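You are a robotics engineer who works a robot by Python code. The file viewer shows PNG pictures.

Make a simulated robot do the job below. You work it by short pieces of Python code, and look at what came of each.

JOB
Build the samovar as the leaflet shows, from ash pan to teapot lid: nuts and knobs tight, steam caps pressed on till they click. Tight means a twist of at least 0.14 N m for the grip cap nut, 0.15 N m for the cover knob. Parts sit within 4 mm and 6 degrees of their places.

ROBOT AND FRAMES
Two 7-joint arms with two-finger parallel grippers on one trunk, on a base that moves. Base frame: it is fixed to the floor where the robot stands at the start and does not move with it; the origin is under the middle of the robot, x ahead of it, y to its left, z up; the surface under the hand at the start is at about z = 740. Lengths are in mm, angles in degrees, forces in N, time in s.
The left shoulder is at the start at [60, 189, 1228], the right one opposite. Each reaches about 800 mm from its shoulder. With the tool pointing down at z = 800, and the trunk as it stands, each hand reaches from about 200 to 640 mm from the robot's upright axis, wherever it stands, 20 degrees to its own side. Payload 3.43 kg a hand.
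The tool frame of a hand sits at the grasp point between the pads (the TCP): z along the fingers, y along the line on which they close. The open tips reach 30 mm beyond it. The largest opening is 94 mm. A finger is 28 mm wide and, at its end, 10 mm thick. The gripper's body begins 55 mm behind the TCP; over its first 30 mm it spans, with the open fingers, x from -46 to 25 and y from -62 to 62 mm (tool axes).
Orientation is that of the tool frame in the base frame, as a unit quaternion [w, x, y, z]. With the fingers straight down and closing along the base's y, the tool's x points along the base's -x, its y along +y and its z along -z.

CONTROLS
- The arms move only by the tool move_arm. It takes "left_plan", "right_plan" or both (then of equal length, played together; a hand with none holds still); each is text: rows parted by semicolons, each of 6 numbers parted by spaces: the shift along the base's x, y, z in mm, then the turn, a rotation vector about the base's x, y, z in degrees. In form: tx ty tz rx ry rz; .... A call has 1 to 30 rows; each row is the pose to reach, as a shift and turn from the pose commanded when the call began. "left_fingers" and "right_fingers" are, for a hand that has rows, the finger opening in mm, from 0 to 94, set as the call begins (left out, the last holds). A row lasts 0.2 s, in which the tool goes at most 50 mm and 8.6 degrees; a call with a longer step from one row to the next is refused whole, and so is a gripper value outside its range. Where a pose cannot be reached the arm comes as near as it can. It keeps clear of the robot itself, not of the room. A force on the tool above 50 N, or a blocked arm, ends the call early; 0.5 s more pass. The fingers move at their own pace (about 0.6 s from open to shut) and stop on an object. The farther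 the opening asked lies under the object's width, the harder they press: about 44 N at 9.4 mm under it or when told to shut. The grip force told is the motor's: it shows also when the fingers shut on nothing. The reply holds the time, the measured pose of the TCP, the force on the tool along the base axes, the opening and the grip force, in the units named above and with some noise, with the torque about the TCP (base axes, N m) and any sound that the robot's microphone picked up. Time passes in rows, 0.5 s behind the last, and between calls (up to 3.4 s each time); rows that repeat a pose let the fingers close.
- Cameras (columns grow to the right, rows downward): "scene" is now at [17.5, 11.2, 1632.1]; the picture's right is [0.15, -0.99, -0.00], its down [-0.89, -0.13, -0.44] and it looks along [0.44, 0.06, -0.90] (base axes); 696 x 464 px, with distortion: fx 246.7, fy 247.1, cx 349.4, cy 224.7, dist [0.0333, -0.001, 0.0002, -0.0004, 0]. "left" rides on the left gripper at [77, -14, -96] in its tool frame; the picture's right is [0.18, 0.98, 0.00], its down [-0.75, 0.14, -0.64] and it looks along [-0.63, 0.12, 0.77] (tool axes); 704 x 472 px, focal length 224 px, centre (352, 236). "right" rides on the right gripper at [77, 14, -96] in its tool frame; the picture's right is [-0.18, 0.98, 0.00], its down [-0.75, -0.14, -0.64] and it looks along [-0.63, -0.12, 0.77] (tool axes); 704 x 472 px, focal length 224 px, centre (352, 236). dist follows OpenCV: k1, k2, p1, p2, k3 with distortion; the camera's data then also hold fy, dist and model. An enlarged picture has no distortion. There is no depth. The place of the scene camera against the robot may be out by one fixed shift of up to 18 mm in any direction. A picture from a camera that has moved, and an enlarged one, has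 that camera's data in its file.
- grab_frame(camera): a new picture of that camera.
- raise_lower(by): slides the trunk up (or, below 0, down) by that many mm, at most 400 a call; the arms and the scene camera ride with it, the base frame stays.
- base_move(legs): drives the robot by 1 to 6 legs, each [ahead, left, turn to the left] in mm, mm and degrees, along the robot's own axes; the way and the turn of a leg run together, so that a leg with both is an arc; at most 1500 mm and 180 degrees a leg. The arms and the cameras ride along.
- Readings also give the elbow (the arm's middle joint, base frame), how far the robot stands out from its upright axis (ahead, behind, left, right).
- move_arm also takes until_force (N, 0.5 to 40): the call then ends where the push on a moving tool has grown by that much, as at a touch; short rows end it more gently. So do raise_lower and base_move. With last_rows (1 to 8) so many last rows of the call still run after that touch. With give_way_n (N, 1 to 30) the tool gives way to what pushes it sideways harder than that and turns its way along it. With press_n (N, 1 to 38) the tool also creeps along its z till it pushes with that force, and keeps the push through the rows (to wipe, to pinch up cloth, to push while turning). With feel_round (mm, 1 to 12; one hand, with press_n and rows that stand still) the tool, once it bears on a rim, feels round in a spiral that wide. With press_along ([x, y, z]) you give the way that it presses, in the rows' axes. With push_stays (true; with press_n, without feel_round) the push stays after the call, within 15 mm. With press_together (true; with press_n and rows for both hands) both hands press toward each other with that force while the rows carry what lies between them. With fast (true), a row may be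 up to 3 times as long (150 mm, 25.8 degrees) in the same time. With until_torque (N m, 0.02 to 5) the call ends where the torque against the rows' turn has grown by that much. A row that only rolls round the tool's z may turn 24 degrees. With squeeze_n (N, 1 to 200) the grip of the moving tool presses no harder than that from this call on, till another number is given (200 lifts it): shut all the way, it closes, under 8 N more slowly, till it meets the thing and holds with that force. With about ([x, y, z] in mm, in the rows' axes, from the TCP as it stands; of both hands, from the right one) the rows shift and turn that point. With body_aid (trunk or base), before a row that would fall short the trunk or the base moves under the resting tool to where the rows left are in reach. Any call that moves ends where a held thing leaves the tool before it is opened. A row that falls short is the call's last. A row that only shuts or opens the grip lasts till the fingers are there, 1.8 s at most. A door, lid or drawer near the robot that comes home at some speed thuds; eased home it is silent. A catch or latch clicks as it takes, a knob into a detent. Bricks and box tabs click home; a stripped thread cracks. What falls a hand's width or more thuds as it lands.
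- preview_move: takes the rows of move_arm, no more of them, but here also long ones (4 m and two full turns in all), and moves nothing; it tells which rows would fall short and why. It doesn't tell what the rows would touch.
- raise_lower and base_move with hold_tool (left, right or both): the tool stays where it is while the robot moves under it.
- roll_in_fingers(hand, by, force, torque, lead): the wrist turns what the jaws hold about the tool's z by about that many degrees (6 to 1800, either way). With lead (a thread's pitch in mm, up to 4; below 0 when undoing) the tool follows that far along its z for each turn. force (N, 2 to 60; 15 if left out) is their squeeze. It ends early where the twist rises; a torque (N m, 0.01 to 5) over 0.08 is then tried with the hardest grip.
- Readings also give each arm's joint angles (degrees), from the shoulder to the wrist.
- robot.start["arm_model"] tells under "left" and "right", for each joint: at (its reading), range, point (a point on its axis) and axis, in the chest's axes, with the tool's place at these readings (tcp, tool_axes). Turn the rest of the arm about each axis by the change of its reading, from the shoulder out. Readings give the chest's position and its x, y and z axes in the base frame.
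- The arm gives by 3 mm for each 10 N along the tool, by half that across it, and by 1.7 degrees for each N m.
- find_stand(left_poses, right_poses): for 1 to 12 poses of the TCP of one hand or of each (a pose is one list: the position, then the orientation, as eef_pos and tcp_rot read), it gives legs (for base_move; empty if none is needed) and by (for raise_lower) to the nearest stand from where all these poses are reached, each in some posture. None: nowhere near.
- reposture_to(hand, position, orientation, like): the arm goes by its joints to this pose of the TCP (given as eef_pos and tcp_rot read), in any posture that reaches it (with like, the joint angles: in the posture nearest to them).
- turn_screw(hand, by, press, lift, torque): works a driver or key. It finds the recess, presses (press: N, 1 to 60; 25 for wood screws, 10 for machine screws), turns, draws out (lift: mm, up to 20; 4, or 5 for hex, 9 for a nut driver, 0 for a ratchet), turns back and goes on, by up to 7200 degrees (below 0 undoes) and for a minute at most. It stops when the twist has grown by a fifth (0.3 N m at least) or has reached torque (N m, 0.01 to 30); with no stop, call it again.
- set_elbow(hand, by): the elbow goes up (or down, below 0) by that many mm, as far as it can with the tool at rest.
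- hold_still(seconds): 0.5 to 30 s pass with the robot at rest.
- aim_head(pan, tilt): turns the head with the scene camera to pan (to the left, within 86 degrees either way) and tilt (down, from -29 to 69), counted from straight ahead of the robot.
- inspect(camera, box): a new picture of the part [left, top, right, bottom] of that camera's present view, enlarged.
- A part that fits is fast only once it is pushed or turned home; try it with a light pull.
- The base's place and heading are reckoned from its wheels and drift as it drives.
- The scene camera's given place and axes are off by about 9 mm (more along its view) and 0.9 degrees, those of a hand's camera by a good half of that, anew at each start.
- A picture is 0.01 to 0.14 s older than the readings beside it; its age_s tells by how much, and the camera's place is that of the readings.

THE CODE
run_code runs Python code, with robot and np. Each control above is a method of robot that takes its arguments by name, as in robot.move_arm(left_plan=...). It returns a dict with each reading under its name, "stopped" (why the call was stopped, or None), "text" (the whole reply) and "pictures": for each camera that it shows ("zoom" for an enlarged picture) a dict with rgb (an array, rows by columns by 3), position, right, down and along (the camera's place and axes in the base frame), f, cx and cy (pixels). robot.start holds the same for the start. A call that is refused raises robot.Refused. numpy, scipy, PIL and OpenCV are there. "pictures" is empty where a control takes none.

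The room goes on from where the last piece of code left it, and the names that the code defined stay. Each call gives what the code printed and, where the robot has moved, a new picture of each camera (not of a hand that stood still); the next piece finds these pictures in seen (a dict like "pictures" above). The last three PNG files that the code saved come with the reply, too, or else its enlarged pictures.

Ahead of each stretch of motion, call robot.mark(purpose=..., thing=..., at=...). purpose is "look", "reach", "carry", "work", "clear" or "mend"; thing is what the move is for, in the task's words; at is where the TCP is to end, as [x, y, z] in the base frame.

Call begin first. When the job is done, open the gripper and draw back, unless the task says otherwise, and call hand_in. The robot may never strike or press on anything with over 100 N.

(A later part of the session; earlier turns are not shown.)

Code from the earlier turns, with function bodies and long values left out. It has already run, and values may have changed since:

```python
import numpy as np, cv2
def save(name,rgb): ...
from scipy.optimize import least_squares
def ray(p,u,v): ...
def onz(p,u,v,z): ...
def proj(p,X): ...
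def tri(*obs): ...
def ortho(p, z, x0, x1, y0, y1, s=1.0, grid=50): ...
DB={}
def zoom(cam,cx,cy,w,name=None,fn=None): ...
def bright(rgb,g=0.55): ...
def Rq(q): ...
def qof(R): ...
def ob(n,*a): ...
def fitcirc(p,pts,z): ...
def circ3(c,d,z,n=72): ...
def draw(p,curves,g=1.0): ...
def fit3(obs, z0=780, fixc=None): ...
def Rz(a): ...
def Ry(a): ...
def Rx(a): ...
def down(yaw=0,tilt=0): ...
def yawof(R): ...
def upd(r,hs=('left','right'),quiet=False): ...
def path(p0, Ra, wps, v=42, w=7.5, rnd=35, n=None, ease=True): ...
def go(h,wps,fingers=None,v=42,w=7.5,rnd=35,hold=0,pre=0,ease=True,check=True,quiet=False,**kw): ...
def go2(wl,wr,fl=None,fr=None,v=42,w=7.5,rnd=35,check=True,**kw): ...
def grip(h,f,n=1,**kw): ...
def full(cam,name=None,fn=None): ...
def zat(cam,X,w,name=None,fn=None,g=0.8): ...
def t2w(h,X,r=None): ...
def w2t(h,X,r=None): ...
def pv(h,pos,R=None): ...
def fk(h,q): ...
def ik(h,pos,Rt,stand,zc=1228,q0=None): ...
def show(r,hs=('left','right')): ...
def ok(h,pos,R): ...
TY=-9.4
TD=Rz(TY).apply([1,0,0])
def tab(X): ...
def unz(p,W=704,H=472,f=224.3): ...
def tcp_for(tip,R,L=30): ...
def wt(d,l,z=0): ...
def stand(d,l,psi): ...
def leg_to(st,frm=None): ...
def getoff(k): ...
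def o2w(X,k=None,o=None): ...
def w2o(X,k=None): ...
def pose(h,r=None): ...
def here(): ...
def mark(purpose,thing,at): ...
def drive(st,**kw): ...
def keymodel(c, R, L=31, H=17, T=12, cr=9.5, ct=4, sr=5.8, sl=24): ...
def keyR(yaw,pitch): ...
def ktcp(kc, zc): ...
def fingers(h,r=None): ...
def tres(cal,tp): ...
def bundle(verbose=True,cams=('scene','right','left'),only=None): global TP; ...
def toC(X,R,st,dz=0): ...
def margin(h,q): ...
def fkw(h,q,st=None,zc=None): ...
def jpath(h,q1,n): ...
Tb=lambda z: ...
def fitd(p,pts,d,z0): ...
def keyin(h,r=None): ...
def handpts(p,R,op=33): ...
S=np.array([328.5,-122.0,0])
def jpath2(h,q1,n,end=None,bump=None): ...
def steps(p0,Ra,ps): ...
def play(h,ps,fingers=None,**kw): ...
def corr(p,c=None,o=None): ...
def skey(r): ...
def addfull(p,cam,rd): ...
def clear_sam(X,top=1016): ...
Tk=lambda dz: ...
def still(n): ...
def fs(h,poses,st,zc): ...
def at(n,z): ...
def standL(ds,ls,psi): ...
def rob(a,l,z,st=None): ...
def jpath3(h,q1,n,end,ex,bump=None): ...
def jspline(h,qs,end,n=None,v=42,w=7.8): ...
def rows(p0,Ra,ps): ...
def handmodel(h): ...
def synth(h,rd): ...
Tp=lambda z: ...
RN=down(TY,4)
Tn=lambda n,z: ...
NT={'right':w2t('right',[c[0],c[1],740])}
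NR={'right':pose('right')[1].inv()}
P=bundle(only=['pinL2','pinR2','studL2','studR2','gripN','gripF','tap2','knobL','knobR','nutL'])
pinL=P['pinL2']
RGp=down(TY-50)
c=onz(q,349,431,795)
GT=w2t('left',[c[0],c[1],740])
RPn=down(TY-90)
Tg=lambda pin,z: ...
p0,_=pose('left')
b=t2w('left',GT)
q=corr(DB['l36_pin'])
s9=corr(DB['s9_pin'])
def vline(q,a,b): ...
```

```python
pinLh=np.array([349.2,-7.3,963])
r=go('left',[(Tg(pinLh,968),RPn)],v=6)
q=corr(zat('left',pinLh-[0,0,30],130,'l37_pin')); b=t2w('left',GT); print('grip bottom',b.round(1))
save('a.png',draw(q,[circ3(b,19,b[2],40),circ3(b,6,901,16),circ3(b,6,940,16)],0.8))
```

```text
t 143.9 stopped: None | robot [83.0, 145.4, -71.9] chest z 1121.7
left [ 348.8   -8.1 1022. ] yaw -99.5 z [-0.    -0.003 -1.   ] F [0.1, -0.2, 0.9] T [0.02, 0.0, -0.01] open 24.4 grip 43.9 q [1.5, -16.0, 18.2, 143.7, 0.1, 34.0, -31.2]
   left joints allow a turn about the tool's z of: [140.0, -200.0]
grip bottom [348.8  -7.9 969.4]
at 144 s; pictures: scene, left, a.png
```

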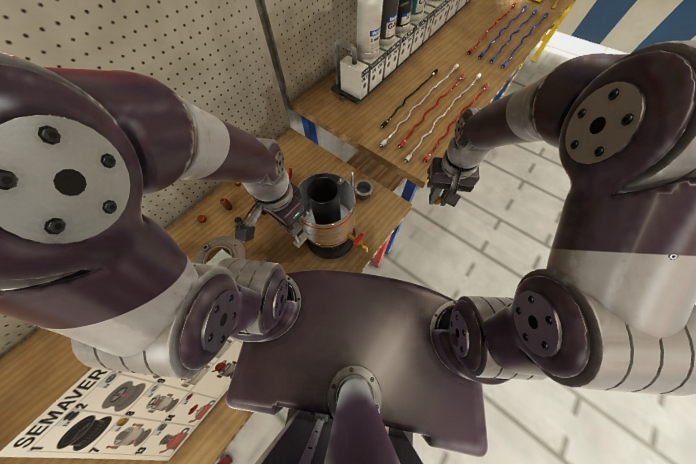

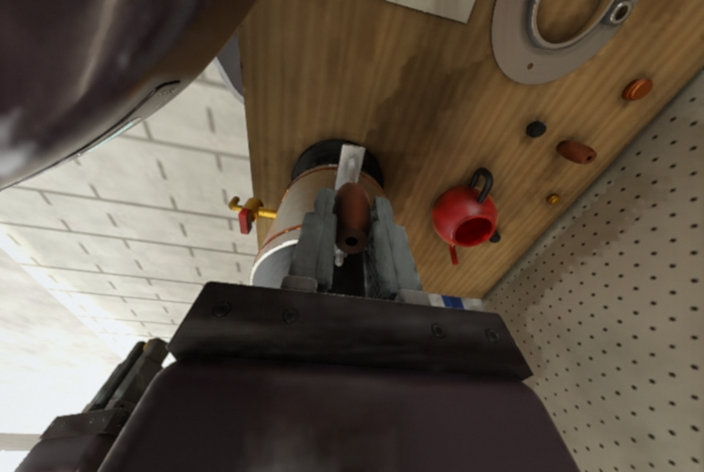

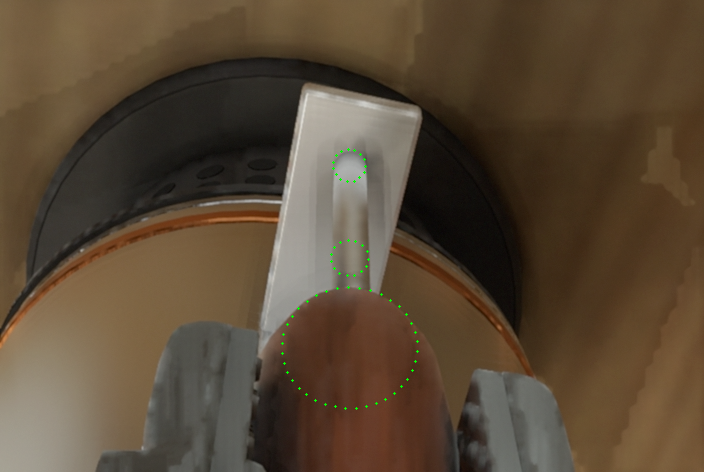

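```python
b=t2w('left',GT); pinLh=np.array([348.9,-8.0,963])
r=go('left',[(Tg(pinLh,895),RPn)],v=5,until_force=7,ease=False)
print('grip bottom',t2w('left',GT).round(1))
zoom('left',352,205,160,'l38_grip','a.png')
```

```text
t 145.4 stopped: stopped in row 5 (left hand): the force on the tool changed by as much as was asked; the commanded pose now lies on the row's line, as far along as the tool got | robot [83.0, 145.4, -71.9] chest z 1121.6
left [ 348.8   -7.8 1006.9] yaw -99.5 z [-0.    -0.003 -1.   ] F [0.1, -0.3, -0.6] T [-0.01, -0.02, 0.01] open 24.4 grip 44.0 q [1.2, -14.2, 20.6, 143.9, 0.1, 29.7, -30.9]
   left joints allow a turn about the tool's z of: [140.0, -200.0]
grip bottom [348.8  -7.6 954.3]
at 145 s; pictures: scene, left, a.png
```

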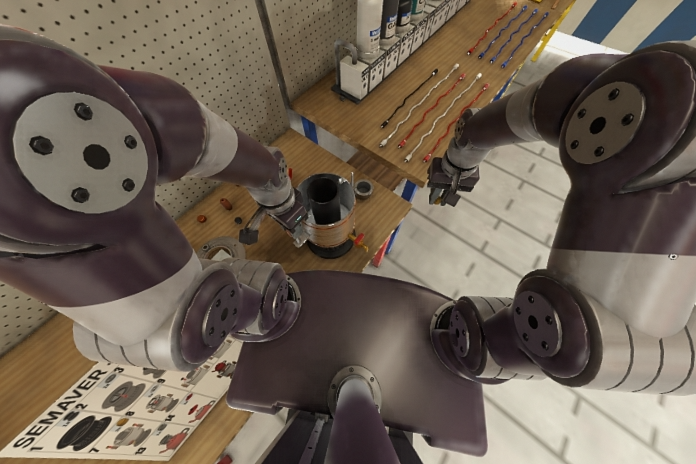

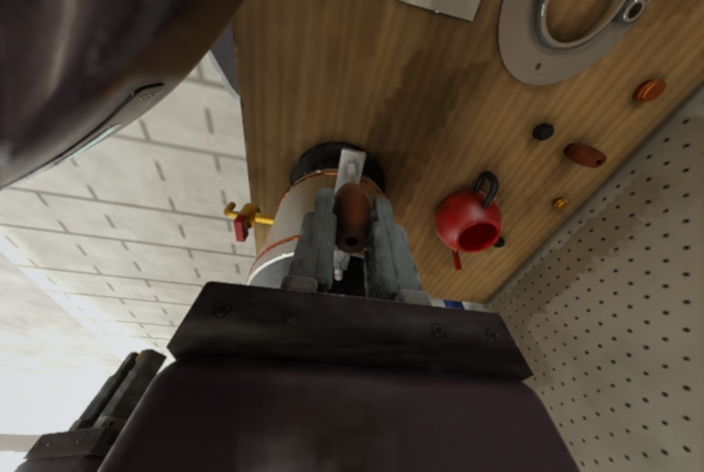

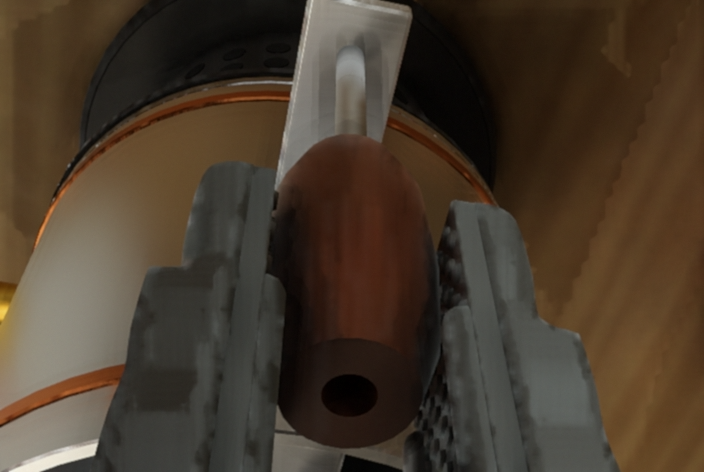

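```python
zoom('left',590,110,260,'l38_far','a.png')
zoom('left',245,215,100,'l38_key','b.png')
zat('scene',pinL-[0,0,20],50,'s10_pin','c.png')
```

```text
at 145 s; pictures: a.png, b.png, c.png
```

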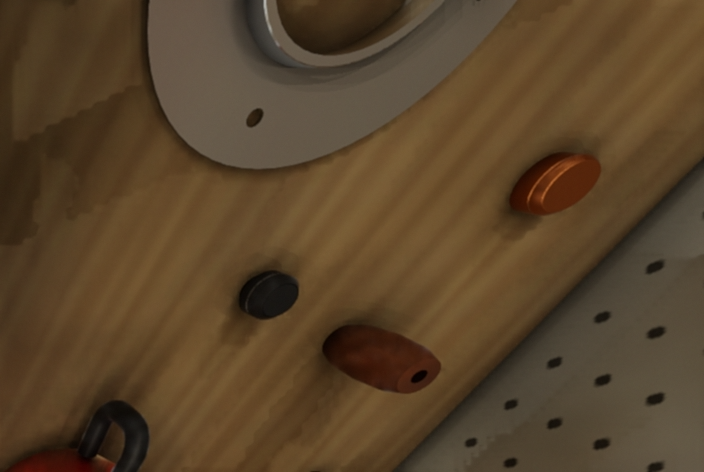

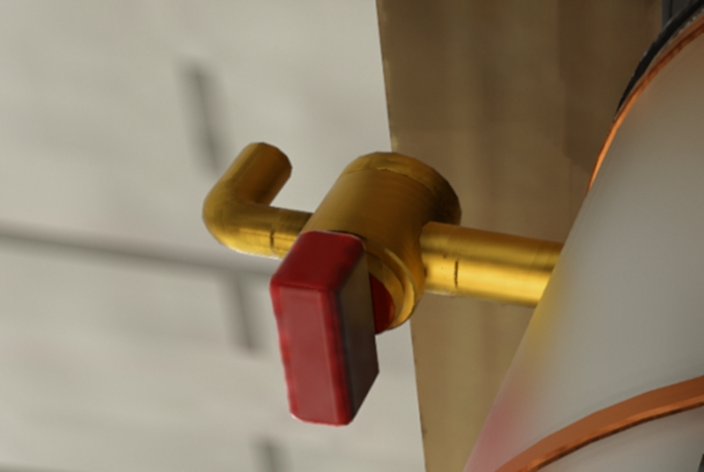

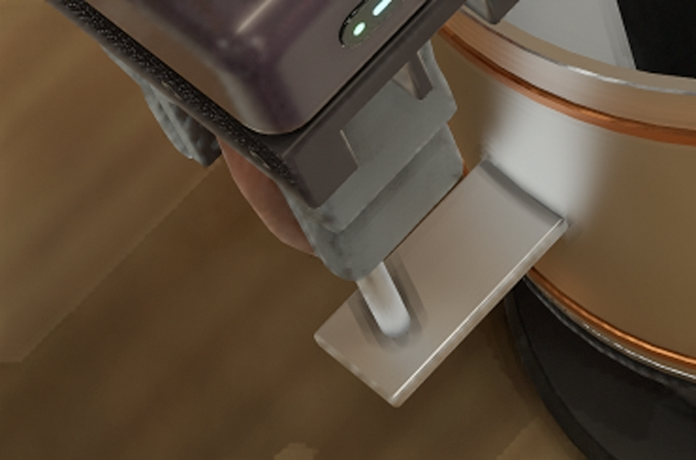

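```python
def locate(obs,rot=False):
    # shift of the camera (world) that best explains mapped points
    def res(x):
        r=[]
        for q,X,u,v in obs:
            q2=dict(q); q2['position']=q['position']+x[:3]
            r+=list((proj(q2,X)[0]-[u,v])/q['f']*np.linalg.norm(X-q['position']))
        return r
    s=least_squares(res,np.zeros(3)); return s.x.round(1),np.round(s.fun,1)
qf=corr(DB['l38_far']); qk=corr(DB['l38_key'])
print(locate([(qf,P['holeR'],255,117),(qf,P['knobL'],278,299),(qf,P['gripF'],419,376),(qf,P['capR'],571,185),(qk,P['tap2']+[0,0,19],309,355)]))
r21=corr(DB['r21_pin']); l21=corr(DB['l21_cover'])
print('bracket width',np.linalg.norm(onz(r21,291,76,901)-onz(r21,253,166,901)),np.linalg.norm(onz(l21,468,239,901)-onz(l21,431,325,901)))
for n,a_,b_ in [('l36_pin',(324,2),(441,21)),('l37_pin',(302,86),(421,107))]:
    q=corr(DB[n]); print(n,np.linalg.norm(onz(q,*a_,901)-onz(q,*b_,901)))
q=corr(DB['l38_grip']); print('foot',onz(q,351,58,901).round(1),'top hole in tool',w2t('left',onz(q,349,395,pose('left')[0][2]+2.4)).round(1))
print('pin R foot',tri((r21,326,140),(corr(DB['r33_body']),367,279),(corr(DB['l21_pin']),252,402)))
```

```text
(array([-1. , -0.9,  2.3]), array([ 0.5, -0.2,  2.2, -0.2,  0.1, -0.1, -1.4,  0.9, -1.2, -0.8]))
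bracket width 22.226331348515515 19.618157255564423
l36_pin 21.435773621062857
l37_pin 21.428940840083808
foot [349.1  -7.  901. ] top hole in tool [ 0.3 -0.2 -2.4]
pin R foot (array([ 306.98361016, -236.65646853,  900.75141153]), [0.8, 1.3, 0.6])
at 145 s; pictures: none, as the robot has not moved
```

```python
mark('work','wooden grip',Tg(pinLh,901))
r=upd(robot.move_arm(left_plan=still(3),press_n=7,feel_round=2.5),('left',))
print('grip bottom',t2w('left',GT).round(1))
zoom('left',352,205,160,'l39_grip','a.png')
```

```text
t 167.9 stopped: None | robot [83.0, 145.4, -71.9] chest z 1123.3
left [353.1  -3.7 952.6] yaw -98.0 z [-0.001 -0.001 -1.   ] F [-3.3, 1.2, 7.8] T [0.0, 0.01, -0.07] open 24.4 grip 43.9 q [3.0, -6.3, 30.2, 142.3, 0.8, 13.9, -31.9]
   left_mean force: [0.2, 0.12, 4.99] | left joints allow a turn about the tool's z of: [140.0, -200.0] | the left tool went since the first touch: [3.8, 3.3, -0.1]
grip bottom [353.1  -3.5 900. ]
at 168 s; pictures: scene, left, a.png
```

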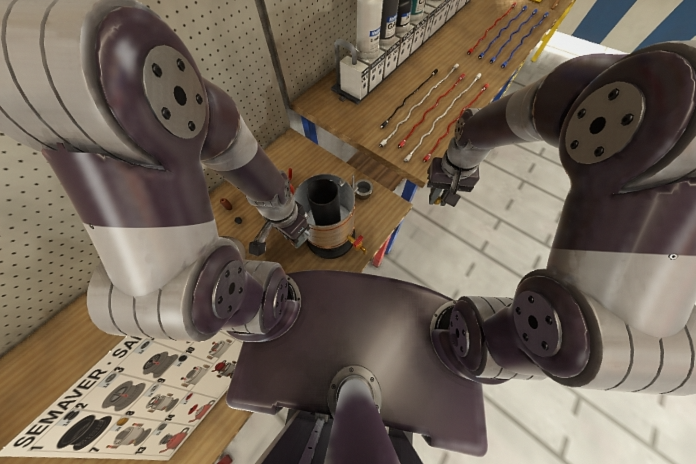

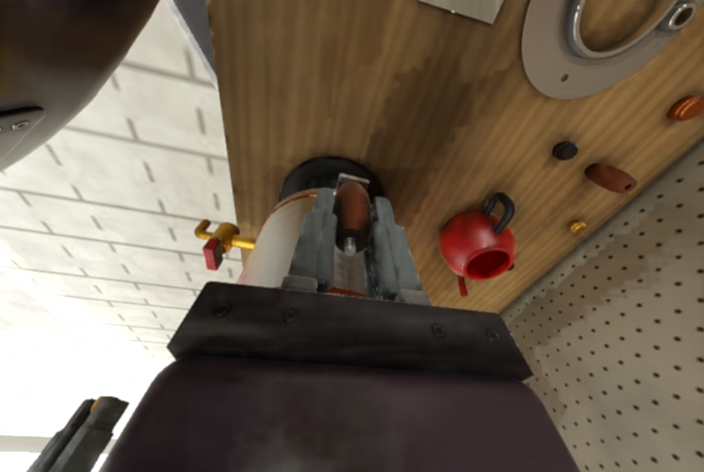

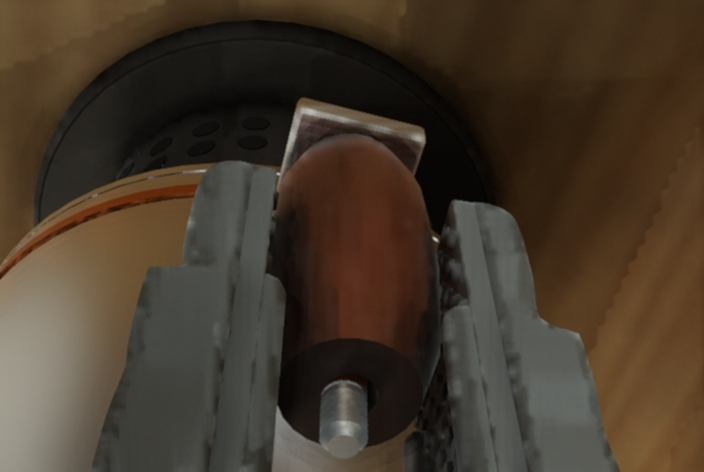

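```python
p0,Rl=pose('left'); mark('clear','wooden grip',p0+[0,0,70])
r=go('left',[(p0+[-2,-2,25],Rl),(p0+[2,0,72],Rl)],fingers=42,pre=1)
zoom('left',352,185,200,'l40_pin','a.png')
zat('scene',S+[0,0,930],120,'s11_body','b.png')
zoom('right',600,120,210,'r40_body','c.png')
```

```text
t 170.9 stopped: None | robot [83.0, 145.4, -71.9] chest z 1121.5
left [ 357.    -4.7 1020.6] yaw -98.9 z [-0.003  0.    -1.   ] F [-0.2, -0.1, -0.2] T [-0.01, -0.03, -0.01] open 41.5 grip 0.0 q [4.1, -15.7, 18.3, 143.7, 0.2, 33.7, -33.4]
   left joints allow a turn about the tool's z of: [140.0, -200.0]
at 171 s; pictures: scene, left, a.png, b.png, c.png
```

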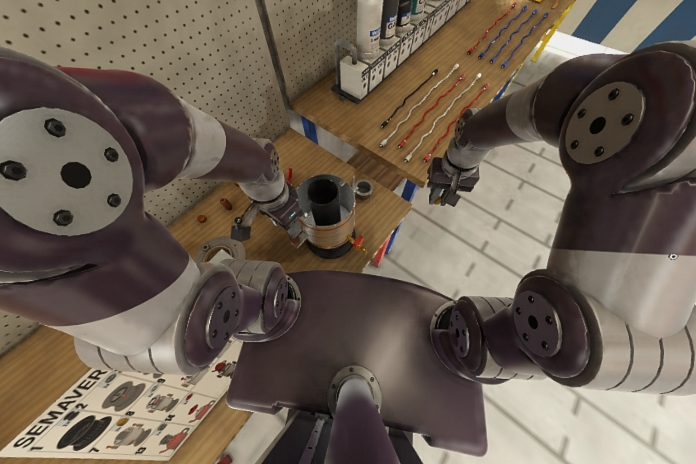

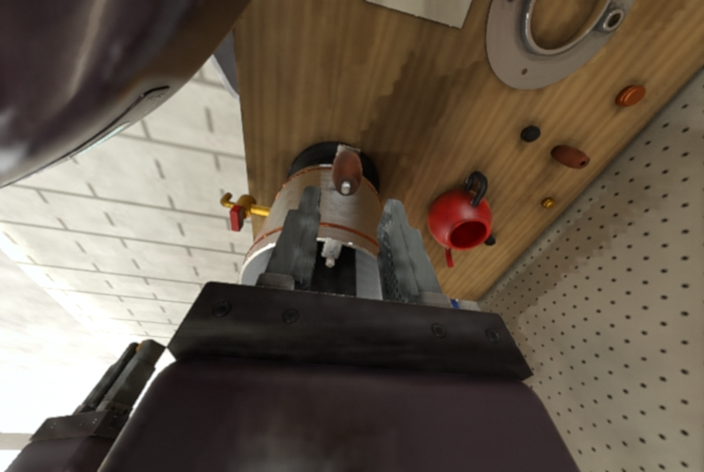

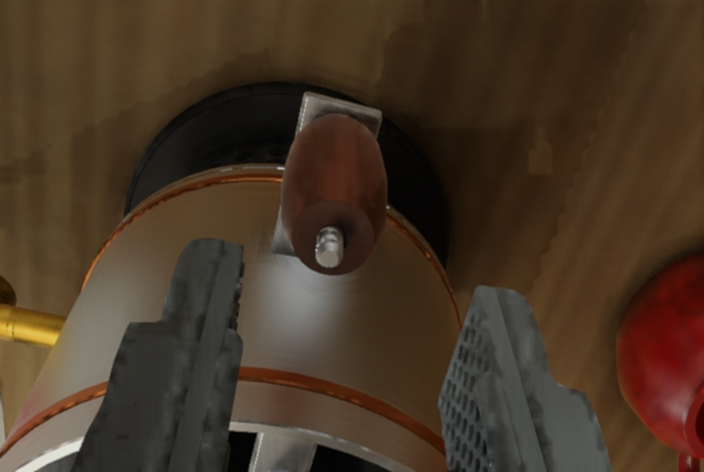

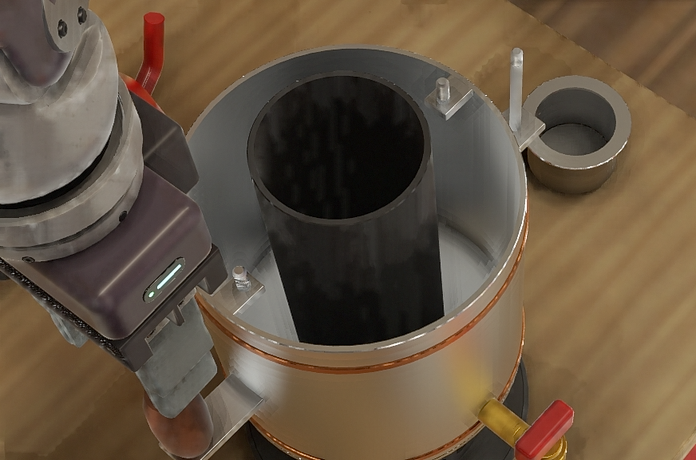

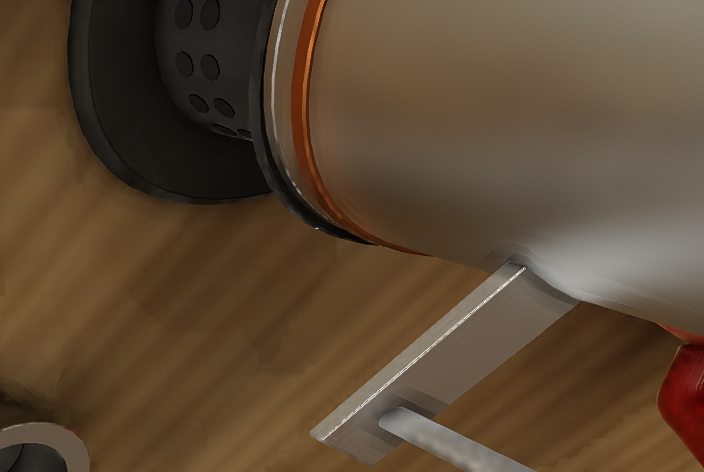

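```python
s11=corr(DB['s11_body']); s8=corr(DB['s8_body']); l40=corr(DB['l40_pin']); r40=corr(DB['r40_body'])
for n,a_,b_,z in [('studL',(300,232),(240,270),995),('studR',(472,56),(443,82),995),('pinR',(533,23),(516,52),963.5),('key',(572,351),(547,426),889)]:
    A=onz(s8,*a_,z); Bq=onz(s11,*b_,z); print(n,A.round(1),Bq.round(1),(Bq-A).round(1))
print('strainer ref',(onz(s11,579,122,780)-onz(s8,592,75,780)).round(1))
print('pinL',onz(l40,328,256,963).round(1))
print('base flange',fitcirc(r40,[(252,60),(252,120),(262,170),(290,210),(330,235),(370,245),(262,10)],827.5),'body plate',fitcirc(r40,[(275,5),(263,60),(262,110),(272,160),(300,205),(340,232)],830.5))
print('base foot',fitcirc(r40,[(70,10),(68,70),(80,130),(120,180),(190,204),(260,196)],741),fitcirc(l40,[(124,210),(150,150),(200,103),(280,82),(400,130),(440,190),(449,250)],745))
```

```text
studL [334.  -58.7 995. ] [333.8 -55.5 995. ] [-0.2  3.3  0. ]
studR [ 310.  -184.7  995. ] [ 306.2 -179.6  995. ] [-3.8  5.1 -0. ]
pinR [ 301.5 -235.5  963.5] [ 296.1 -230.9  963.5] [-5.4  4.6  0. ]
key [ 205.5 -103.6  889. ] [204.7 -94.4 889. ] [-0.8  9.2  0. ]
strainer ref [-1.7 -1.1 -0. ]
pinL [352.   -5.1 963. ]
base flange (array([ 329.1, -118.3]), np.float64(164.1), np.float64(0.26)) body plate (array([ 328.8, -117.4]), np.float64(162.9), np.float64(0.2))
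base foot (array([ 328. , -119.8]), np.float64(170.2), np.float64(0.23)) (array([ 328. , -120.2]), np.float64(168.4), np.float64(1.09))
at 171 s; pictures: none, as the robot has not moved
```

```python
q=corr(zoom('right',590,80,150,'r40_joint')); save('a.png',bright(q['rgb'],0.5))
q2=corr(zat('scene',S+[-60,40,830],60,'s11_joint')); save('b.png',bright(q2['rgb'],0.6))
q3=corr(zoom('left',335,165,110,'l40_joint')); save('c.png',bright(q3['rgb'],0.5))
```

```text
at 171 s; pictures: a.png, b.png, c.png
```

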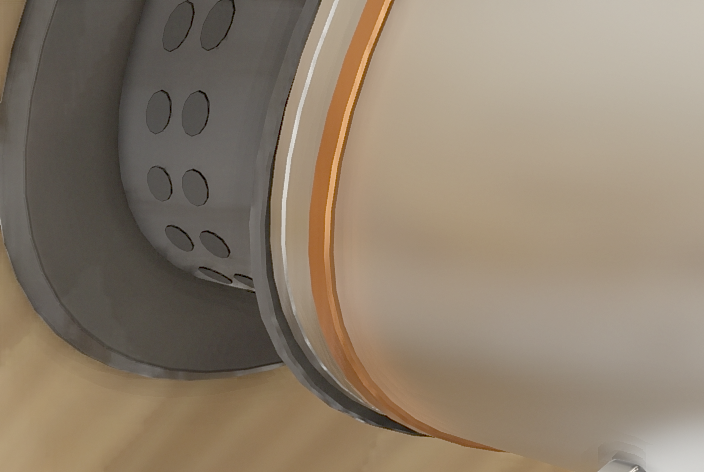

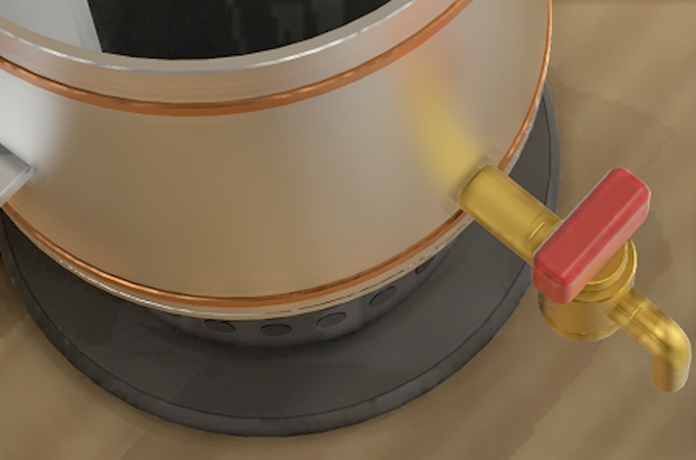

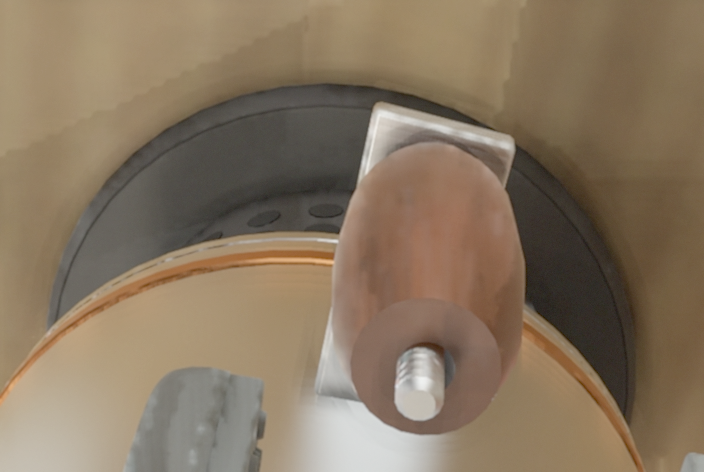

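```python
def fitfix(p,pts,d,z,c0):
    Q=np.array([onz(p,u,v,z)[:2] for u,v in pts]); s=least_squares(lambda c:np.linalg.norm(Q-c,axis=1)-d/2,np.array(c0[:2],float)); return s.x.round(1),np.round(s.fun,1)
q=corr(DB['r40_joint'])
fl_=[(264,230),(268,280),(280,330),(300,365),(330,395),(380,418)]; pl_=[(318,5),(290,90),(275,160),(270,205),(273,260),(283,310),(300,350),(335,385)]
print(fitfix(q,fl_,160,830,S),fitfix(q,pl_,160,830,S))
c=fitfix(q,fl_,160,830,S)[0]
for u,v in pl_:
    X=onz(q,u,v,830)[:2]-c; print(round(np.degrees(np.arctan2(X[1],X[0]))),round(np.linalg.norm(X),1))
save('a.png',draw(q,[circ3(c,160,830,300),circ3(c,160,827,300)],0.5))
```

```text
(array([ 327.5, -118.9]), array([-0.2, -0.2,  0.2,  0.2,  0.2, -0.4])) (array([ 327.9, -117.6]), array([ 0.1, -0. , -0.1,  0. , -0.2, -0. ,  0.3, -0.1]))
-165 79.3
-156 79.0
-148 78.9
-142 78.9
-134 78.6
-125 78.7
-117 79.0
-107 78.5
at 171 s; pictures: a.png
```

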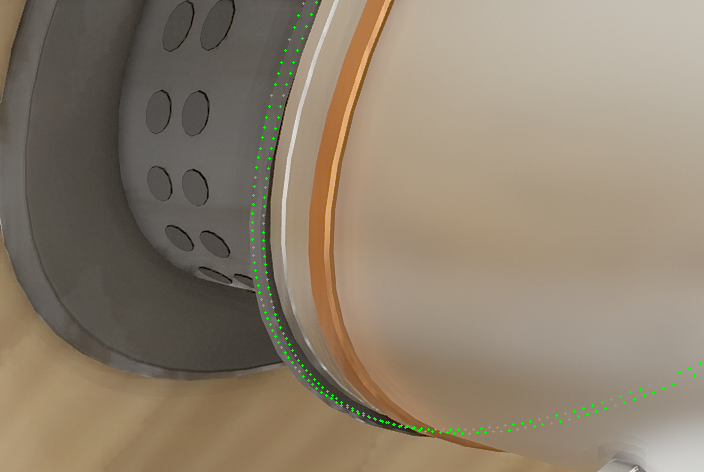

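```python
RGf=down(TY-45); mark('reach','wooden grip',at('gripF',792))
p0,_=pose('left')
r=go('left',[(p0+90*TD+[0,0,5],down(TY-75)),(at('gripF',900)-20*TD,RGf),(at('gripF',843),RGf)],fingers=44,rnd=70)
zat('left',at('gripF',785),110,'l41_grip','a.png')
```

```text
t 174.4 stopped: None | robot [83.0, 145.4, -71.9] chest z 1121.7
left [698.1 -40.5 844.8] yaw -54.7 z [-0.003 -0.001 -1.   ] F [0.4, -0.6, 0.5] T [0.01, 0.02, -0.01] open 43.9 grip 0.2 q [44.3, 49.4, 17.1, 80.0, 0.1, 33.4, -29.3]
   left joints allow a turn about the tool's z of: [140.0, -200.0]
at 174 s; pictures: scene, left, a.png
```

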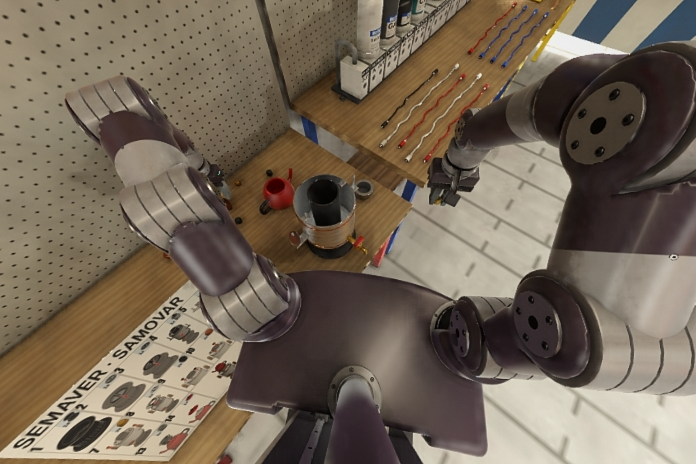

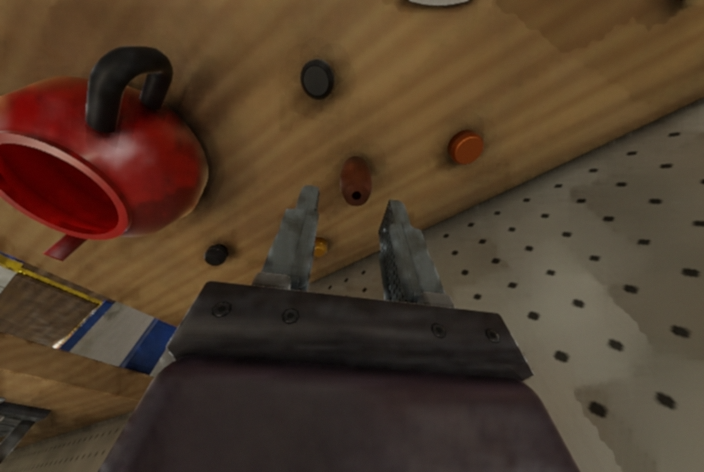

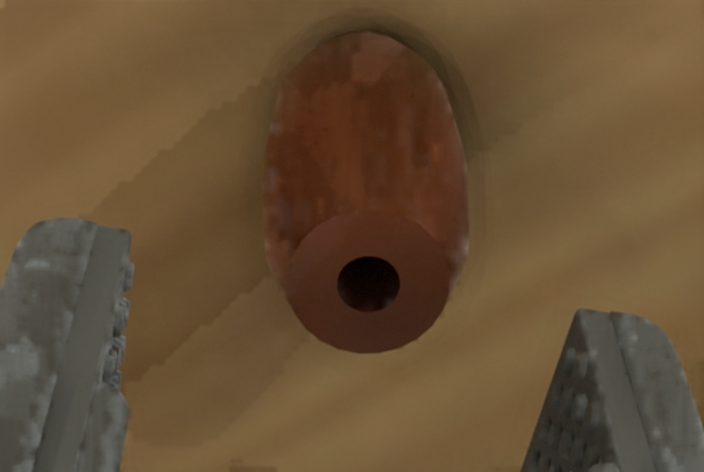

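```python
q=corr(DB['l41_grip']); c=onz(q,368.5,283.5,795); print(c.round(1),fitcirc(q,[(287,281),(450,281),(368,209),(368,353)],795))
r=go('left',[([c[0],c[1],792],RGf)],v=24)
r=grip('left',0)
q=corr(zoom('left',352,215,130,'l42_grip','a.png'))
```

```text
[700.7 -37.8 795. ] (array([700.7, -37.8]), np.float64(19.0), np.float64(0.01))
t 175.8 stopped: None | robot [83.0, 145.4, -71.9] chest z 1121.7
left [701.5 -38.2 791.2] yaw -54.1 z [ 0.003  0.007 -1.   ] F [0.3, -0.5, -0.2] T [-0.01, -0.01, 0.02] open 43.9 grip 0.1 q [44.6, 57.1, 18.2, 75.1, -0.6, 29.5, -28.3]
   left joints allow a turn about the tool's z of: [140.0, -200.0]
t 176.9 stopped: None | robot [83.0, 145.4, -71.9] chest z 1121.7
left [701.5 -37.9 791.5] yaw -54.2 z [ 0.002 -0.001 -1.   ] F [-0.3, -0.4, 0.3] T [-0.02, 0.01, 0.0] open 23.1 grip 43.8 q [44.7, 56.9, 18.3, 75.3, -0.2, 29.2, -28.9]
   left_mean force: [0.17, 0.32, 0.53] | left joints allow a turn about the tool's z of: [140.0, -200.0]
at 177 s; pictures: scene, left, a.png
```

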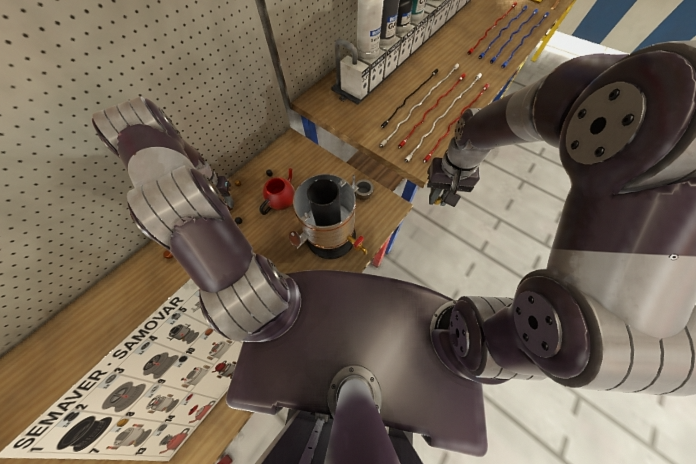

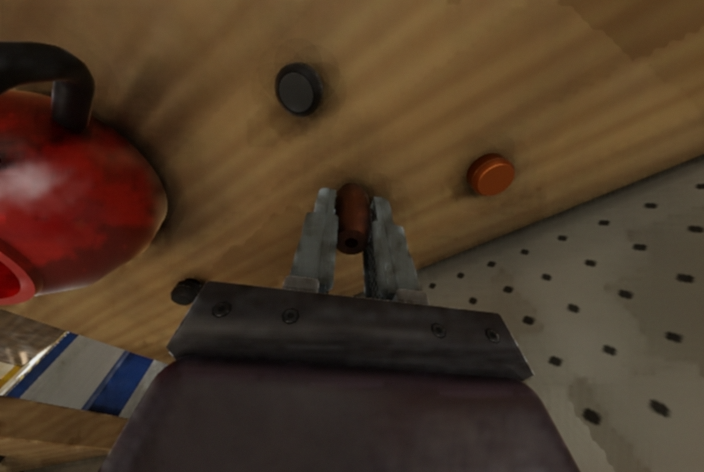

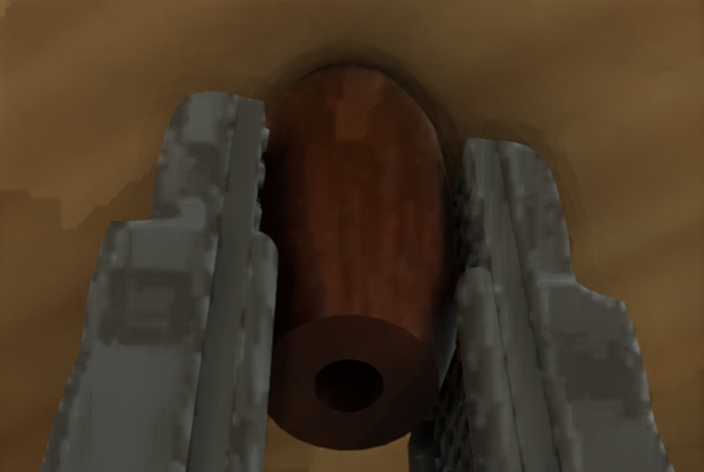

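```python
q=corr(DB['l42_grip']); c=onz(q,349,385,795); GT=w2t('left',[c[0],c[1],740]); print(w2t('left',c).round(1),GT.round(1))
pinRh=np.array([303.5,-231,963])
mark('carry','wooden grip',Tg(pinRh,900))
p0,_=pose('left')
r=go('left',[(p0+[-10,0,130],down(TY-50)),(wt(470,-160,1040),down(TY-78)),(Tg(pinRh,990),RPn)],rnd=90)
b=t2w('left',GT); print('grip bottom',b.round(1))
q=corr(zat('left',pinRh,130,'l43_pin')); save('a.png',draw(q,[circ3(b,19,b[2],40),circ3(b,6,963,16),circ3(b,6,901,16)],0.8))
q=corr(zat('right',pinRh,130,'r43_pin')); save('b.png',draw(q,[circ3(b,19,b[2],40),circ3(b,6,963,16),circ3(b,6,901,16)],0.8))
```

```text
[ 0.2 -0.1 -3.5] [ 0.3 -0.1 51.5]
t 181.3 stopped: None | robot [83.0, 145.4, -71.9] chest z 1123.1
left [ 300.1 -229.3 1037.9] yaw -99.6 z [ 0.003  0.003 -1.   ] F [-0.3, 0.9, -0.4] T [0.02, -0.01, 0.02] open 23.1 grip 44.2 q [-17.8, 16.8, 14.4, 98.8, -0.5, 50.0, -11.5]
   left joints allow a turn about the tool's z of: [160.0, -180.0]
grip bottom [ 300.2 -228.9  986.4]
at 181 s; pictures: scene, left, a.png, b.png
```

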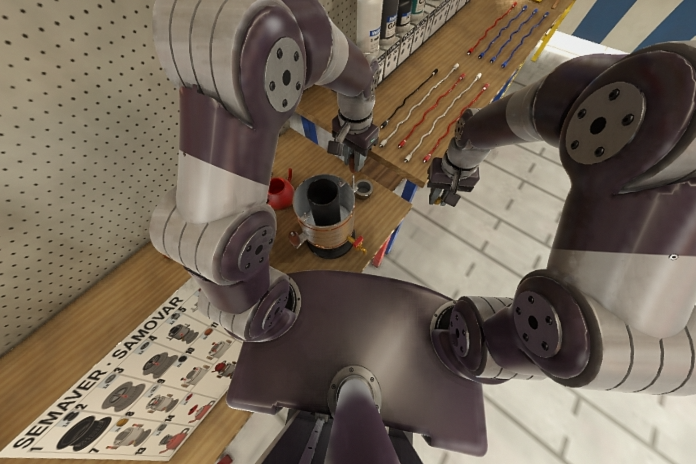

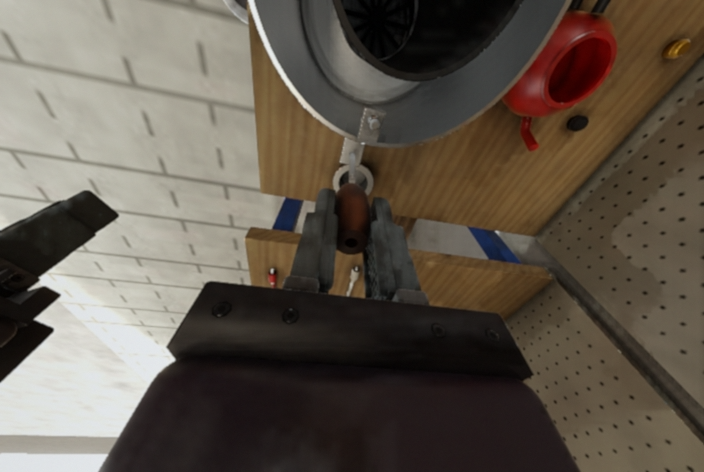

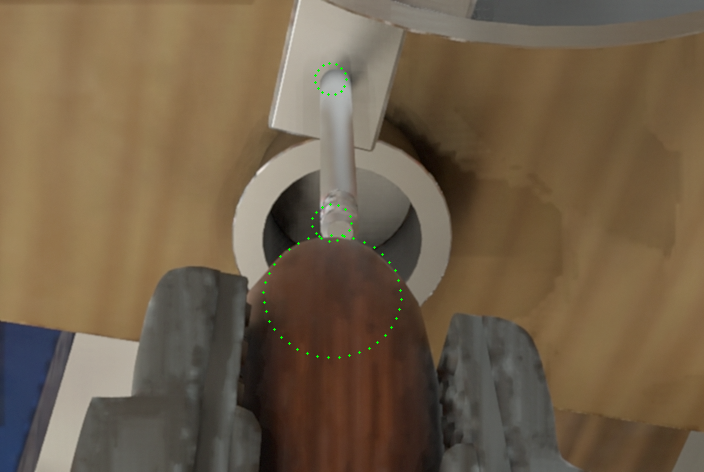

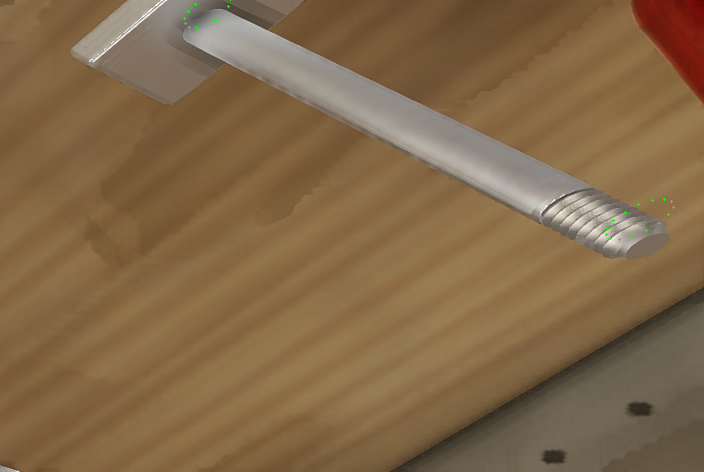

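```python
q=corr(DB['l43_pin']); r43=corr(DB['r43_pin'])
t_=onz(q,338,229,963); f_=onz(q,335,83,901); print(t_.round(1),f_.round(1),tri((q,338,229),(r43,647,246)))
print('thread start',tri((q,338,203),(r43,566,206))[0].round(1))
pinRh=(t_+f_)/2
r=go('left',[(Tg(pinRh,968),RPn)],v=8)
b=t2w('left',GT); print('grip bottom',b.round(1))
q=corr(zat('left',pinRh,130,'l44_pin')); save('a.png',draw(q,[circ3(b,19,b[2],40),circ3(b,6,940,16),circ3(b,6,901,16)],0.8))
```

```text
[ 301.2 -229.9  963. ] [ 301.1 -229.6  901. ] (array([ 301.26126714, -230.20632332,  964.88025138]), [1.1, 1.1])
thread start [ 301.3 -230.2  955.7]
t 182.5 stopped: None | robot [83.0, 145.4, -71.9] chest z 1123.1
left [ 301.7 -232.2 1022.1] yaw -99.5 z [-0.001  0.002 -1.   ] F [0.2, -0.5, -1.2] T [0.02, 0.01, -0.03] open 23.1 grip 43.7 q [-17.3, 18.3, 15.7, 98.8, 0.1, 47.1, -12.4]
   left joints allow a turn about the tool's z of: [160.0, -180.0]
grip bottom [ 301.5 -231.8  970.6]
at 182 s; pictures: scene, left, a.png
```

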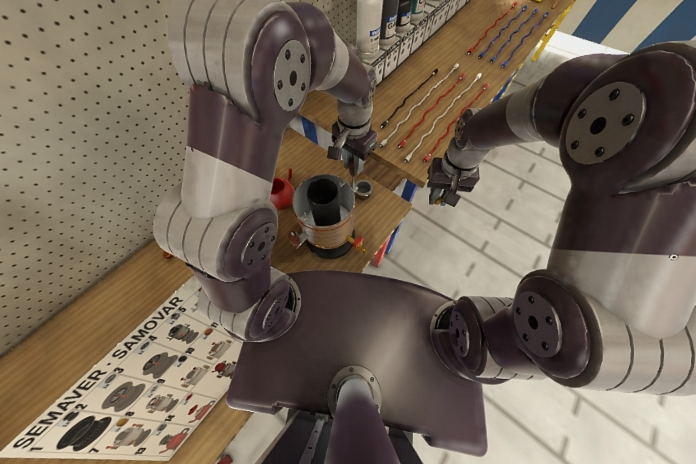

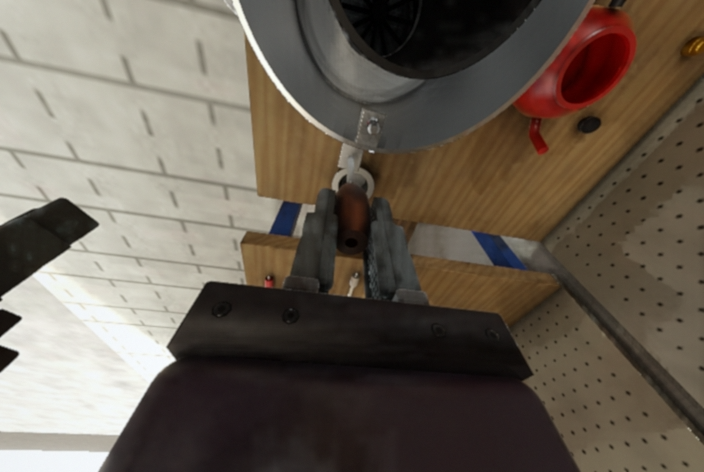

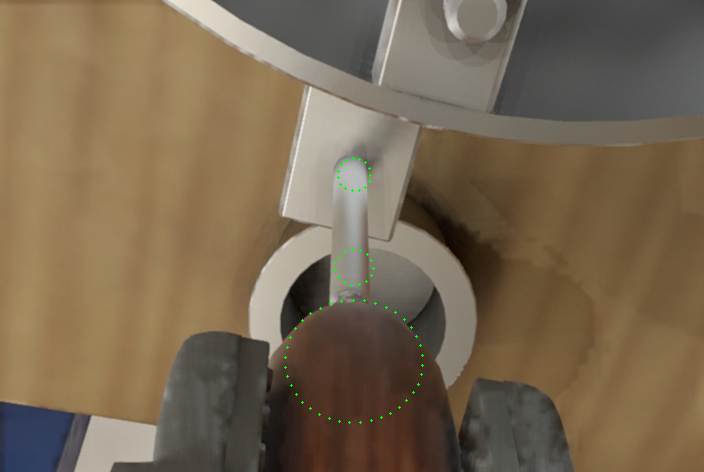

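```python
pinRh=np.array([b[0]-0.7,b[1]+0.5,963])
r=go('left',[(Tg(pinRh,895),RPn)],v=5,until_force=8,ease=False)
b=t2w('left',GT); print('grip bottom',b.round(1))
zoom('left',352,205,160,'l45_grip','a.png')
```

```text
t 186.4 stopped: stopped in row 16 (left hand): the force on the tool changed by as much as was asked; the commanded pose now lies on the row's line, as far along as the tool got | robot [83.0, 145.4, -71.9] chest z 1123.1
left [ 302.  -231.5  951.2] yaw -99.5 z [-0.002 -0.001 -1.   ] F [-0.6, 0.1, 0.2] T [0.0, 0.0, 0.0] open 23.1 grip 43.7 q [-17.3, 24.0, 20.9, 99.1, 0.2, 35.9, -12.5]
   left joints allow a turn about the tool's z of: [160.0, -180.0]
grip bottom [ 301.9 -231.3  899.7]
at 186 s; pictures: scene, left, a.png
```

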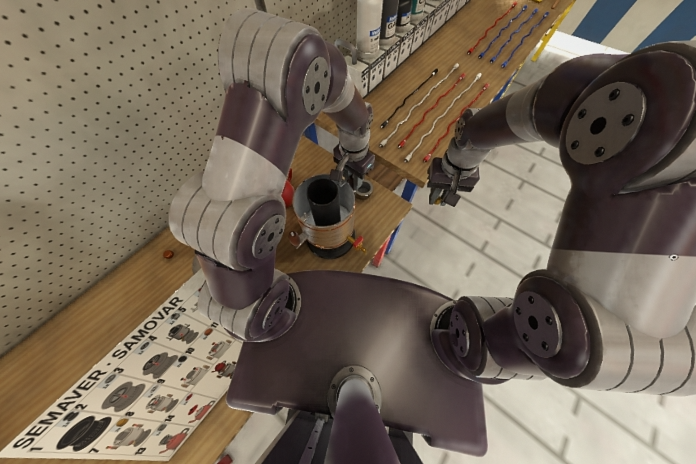

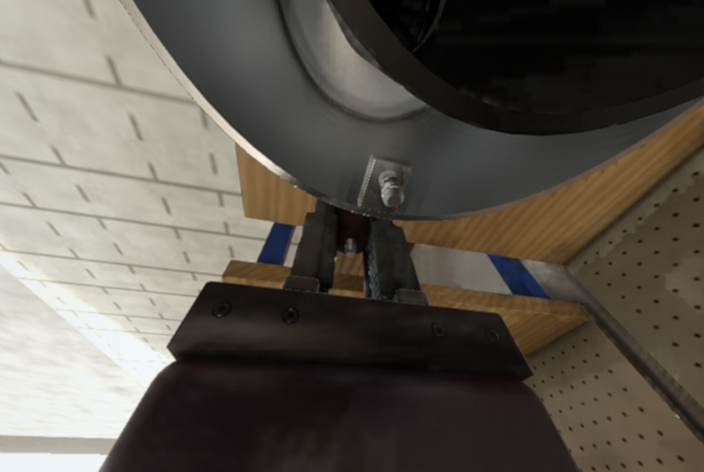

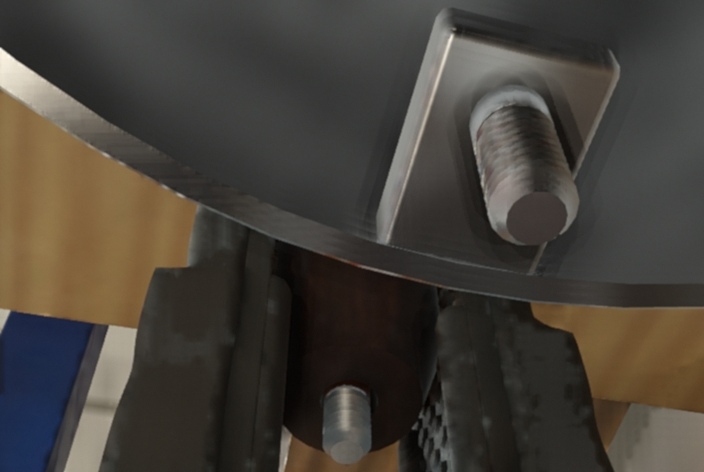

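```python
p0,Rl=pose('left'); mark('clear','wooden grip',p0+[0,0,72])
r=go('left',[(p0+[0,0,72],Rl)],fingers=38,pre=1)
q=corr(zat('left',pinRh,110,'l46_pin','a.png'))
def Rnut(h,yaw):  # tool orientation that keeps the held nut upright, camera side by yaw
    R=NR[h].inv(); return Rz(yaw-yawof(R))*R
Tnut=lambda h,X,R: np.array(X,float)-R.apply(NT[h])
for y in (-25,60,110):
    R=Rnut('right',TY+y); print(y,ik('right',Tnut('right',pinRh+[0,0,20],R),R,here(),1123))
print('nutL',ik('left',Tn('nutL',744),RN,here(),1123),pv('left',Tn('nutL',744),RN))
```

```text
t 188.0 stopped: None | robot [83.0, 145.4, -71.9] chest z 1123.1
left [ 304.3 -231.4 1023.7] yaw -99.5 z [-0.001  0.002 -1.   ] F [-1.3, 0.6, 0.5] T [0.02, 0.02, -0.03] open 38.3 grip 0.1 q [-17.1, 17.7, 16.0, 98.9, 0.1, 47.4, -12.7]
   left joints allow a turn about the tool's z of: [160.0, -180.0]
-25 (array([-35.,  24.,  20.,  83.,   0.,  48.,  -1.]), 0.0)
60 (array([-33.,  32.,  10.,  85.,   5.,  53., -91.]), 0.0)
110 (array([ -33.,   44.,  -12.,   97.,    3.,   53., -139.]), 10.2)
nutL (array([36., 70., 20., 44., -2., 42., 26.]), 0.0) every row is in reach
at 188 s; pictures: scene, left, a.png
```

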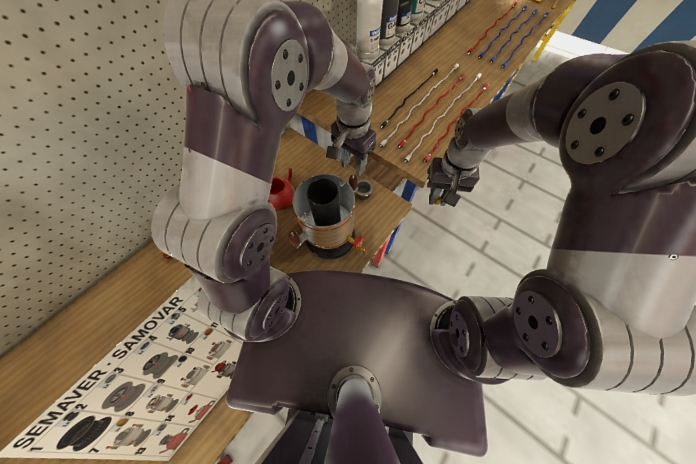

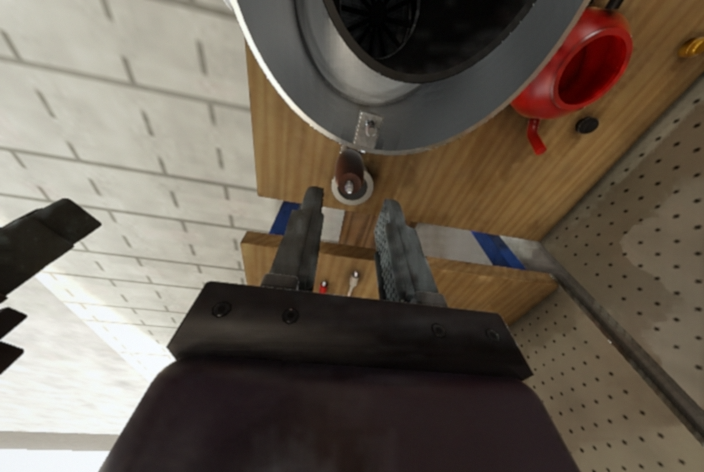

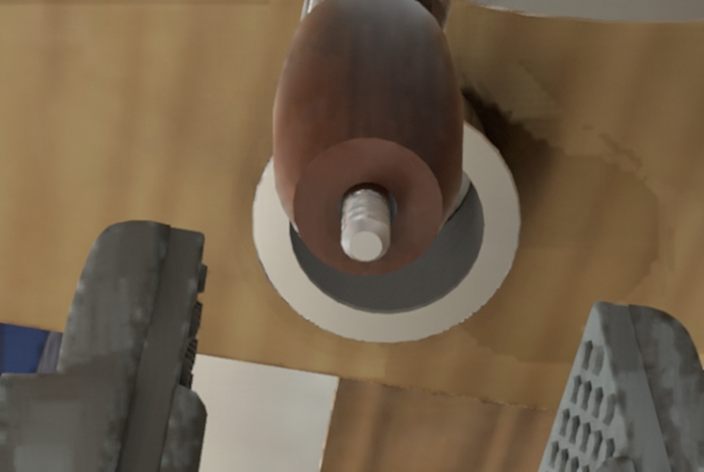

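```python
q=corr(DB['l46_pin']); pinRh=onz(q,365,245,963.5); print('pin',pinRh.round(1),'grip top',fitcirc(q,[(294,205),(441,205),(367,138),(367,275)],955))
Rr1=Rnut('right',TY+55)
mark('carry','grip cap nut',Tnut('right',pinRh,Rr1))
r=go2([(wt(480,-150,1020),down(TY-50,2)),(Tn('nutL',860)-45*TD,down(TY-8,4)),(Tn('nutL',775)-6*TD,RN)],
      [(wt(230,-235,1020),down(TY-5,2)),(Tnut('right',pinRh+[0,0,22],Rr1),Rr1)],fl=36,rnd=70)
b=t2w('right',NT['right']); print('nut bottom',b.round(1))
q=corr(zat('right',pinRh+[0,0,8],110,'r47_pin')); save('a.png',draw(q,[circ3(b,20,b[2],40),circ3(b,6,963,16),circ3(b,19,955,40)],0.8))
zoom('left',352,190,150,'l47_nut','b.png')
```

```text
pin [ 302.4 -232.3  963.5] grip top (array([ 302.7, -231.7]), np.float64(18.7), np.float64(0.08))
t 192.6 stopped: None | robot [83.0, 145.4, -71.9] chest z 1122.6
left [ 729.3 -133.3  803.6] yaw -9.1 z [ 0.07  -0.006 -0.998] F [0.3, 0.0, 0.2] T [-0.06, -0.01, -0.03] open 36.1 grip 0.1 q [35.9, 65.5, 13.6, 57.8, -3.1, 39.5, 27.2]
right [ 301.3 -234.4 1018. ] yaw 45.4 z [ 0.045  0.051 -0.998] F [0.7, -0.3, 0.5] T [-0.02, -0.03, -0.03] open 18.1 grip 44.4 q [-32.9, 24.9, 22.9, 76.5, 4.9, 55.3, -85.3]
   left joints allow a turn about the tool's z of: [200.0, -140.0] | right joints allow a turn about the tool's z of: [250.0, -80.0]
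nut bottom [ 302.6 -232.4  985.5]
at 193 s; pictures: scene, right, left, a.png, b.png
```

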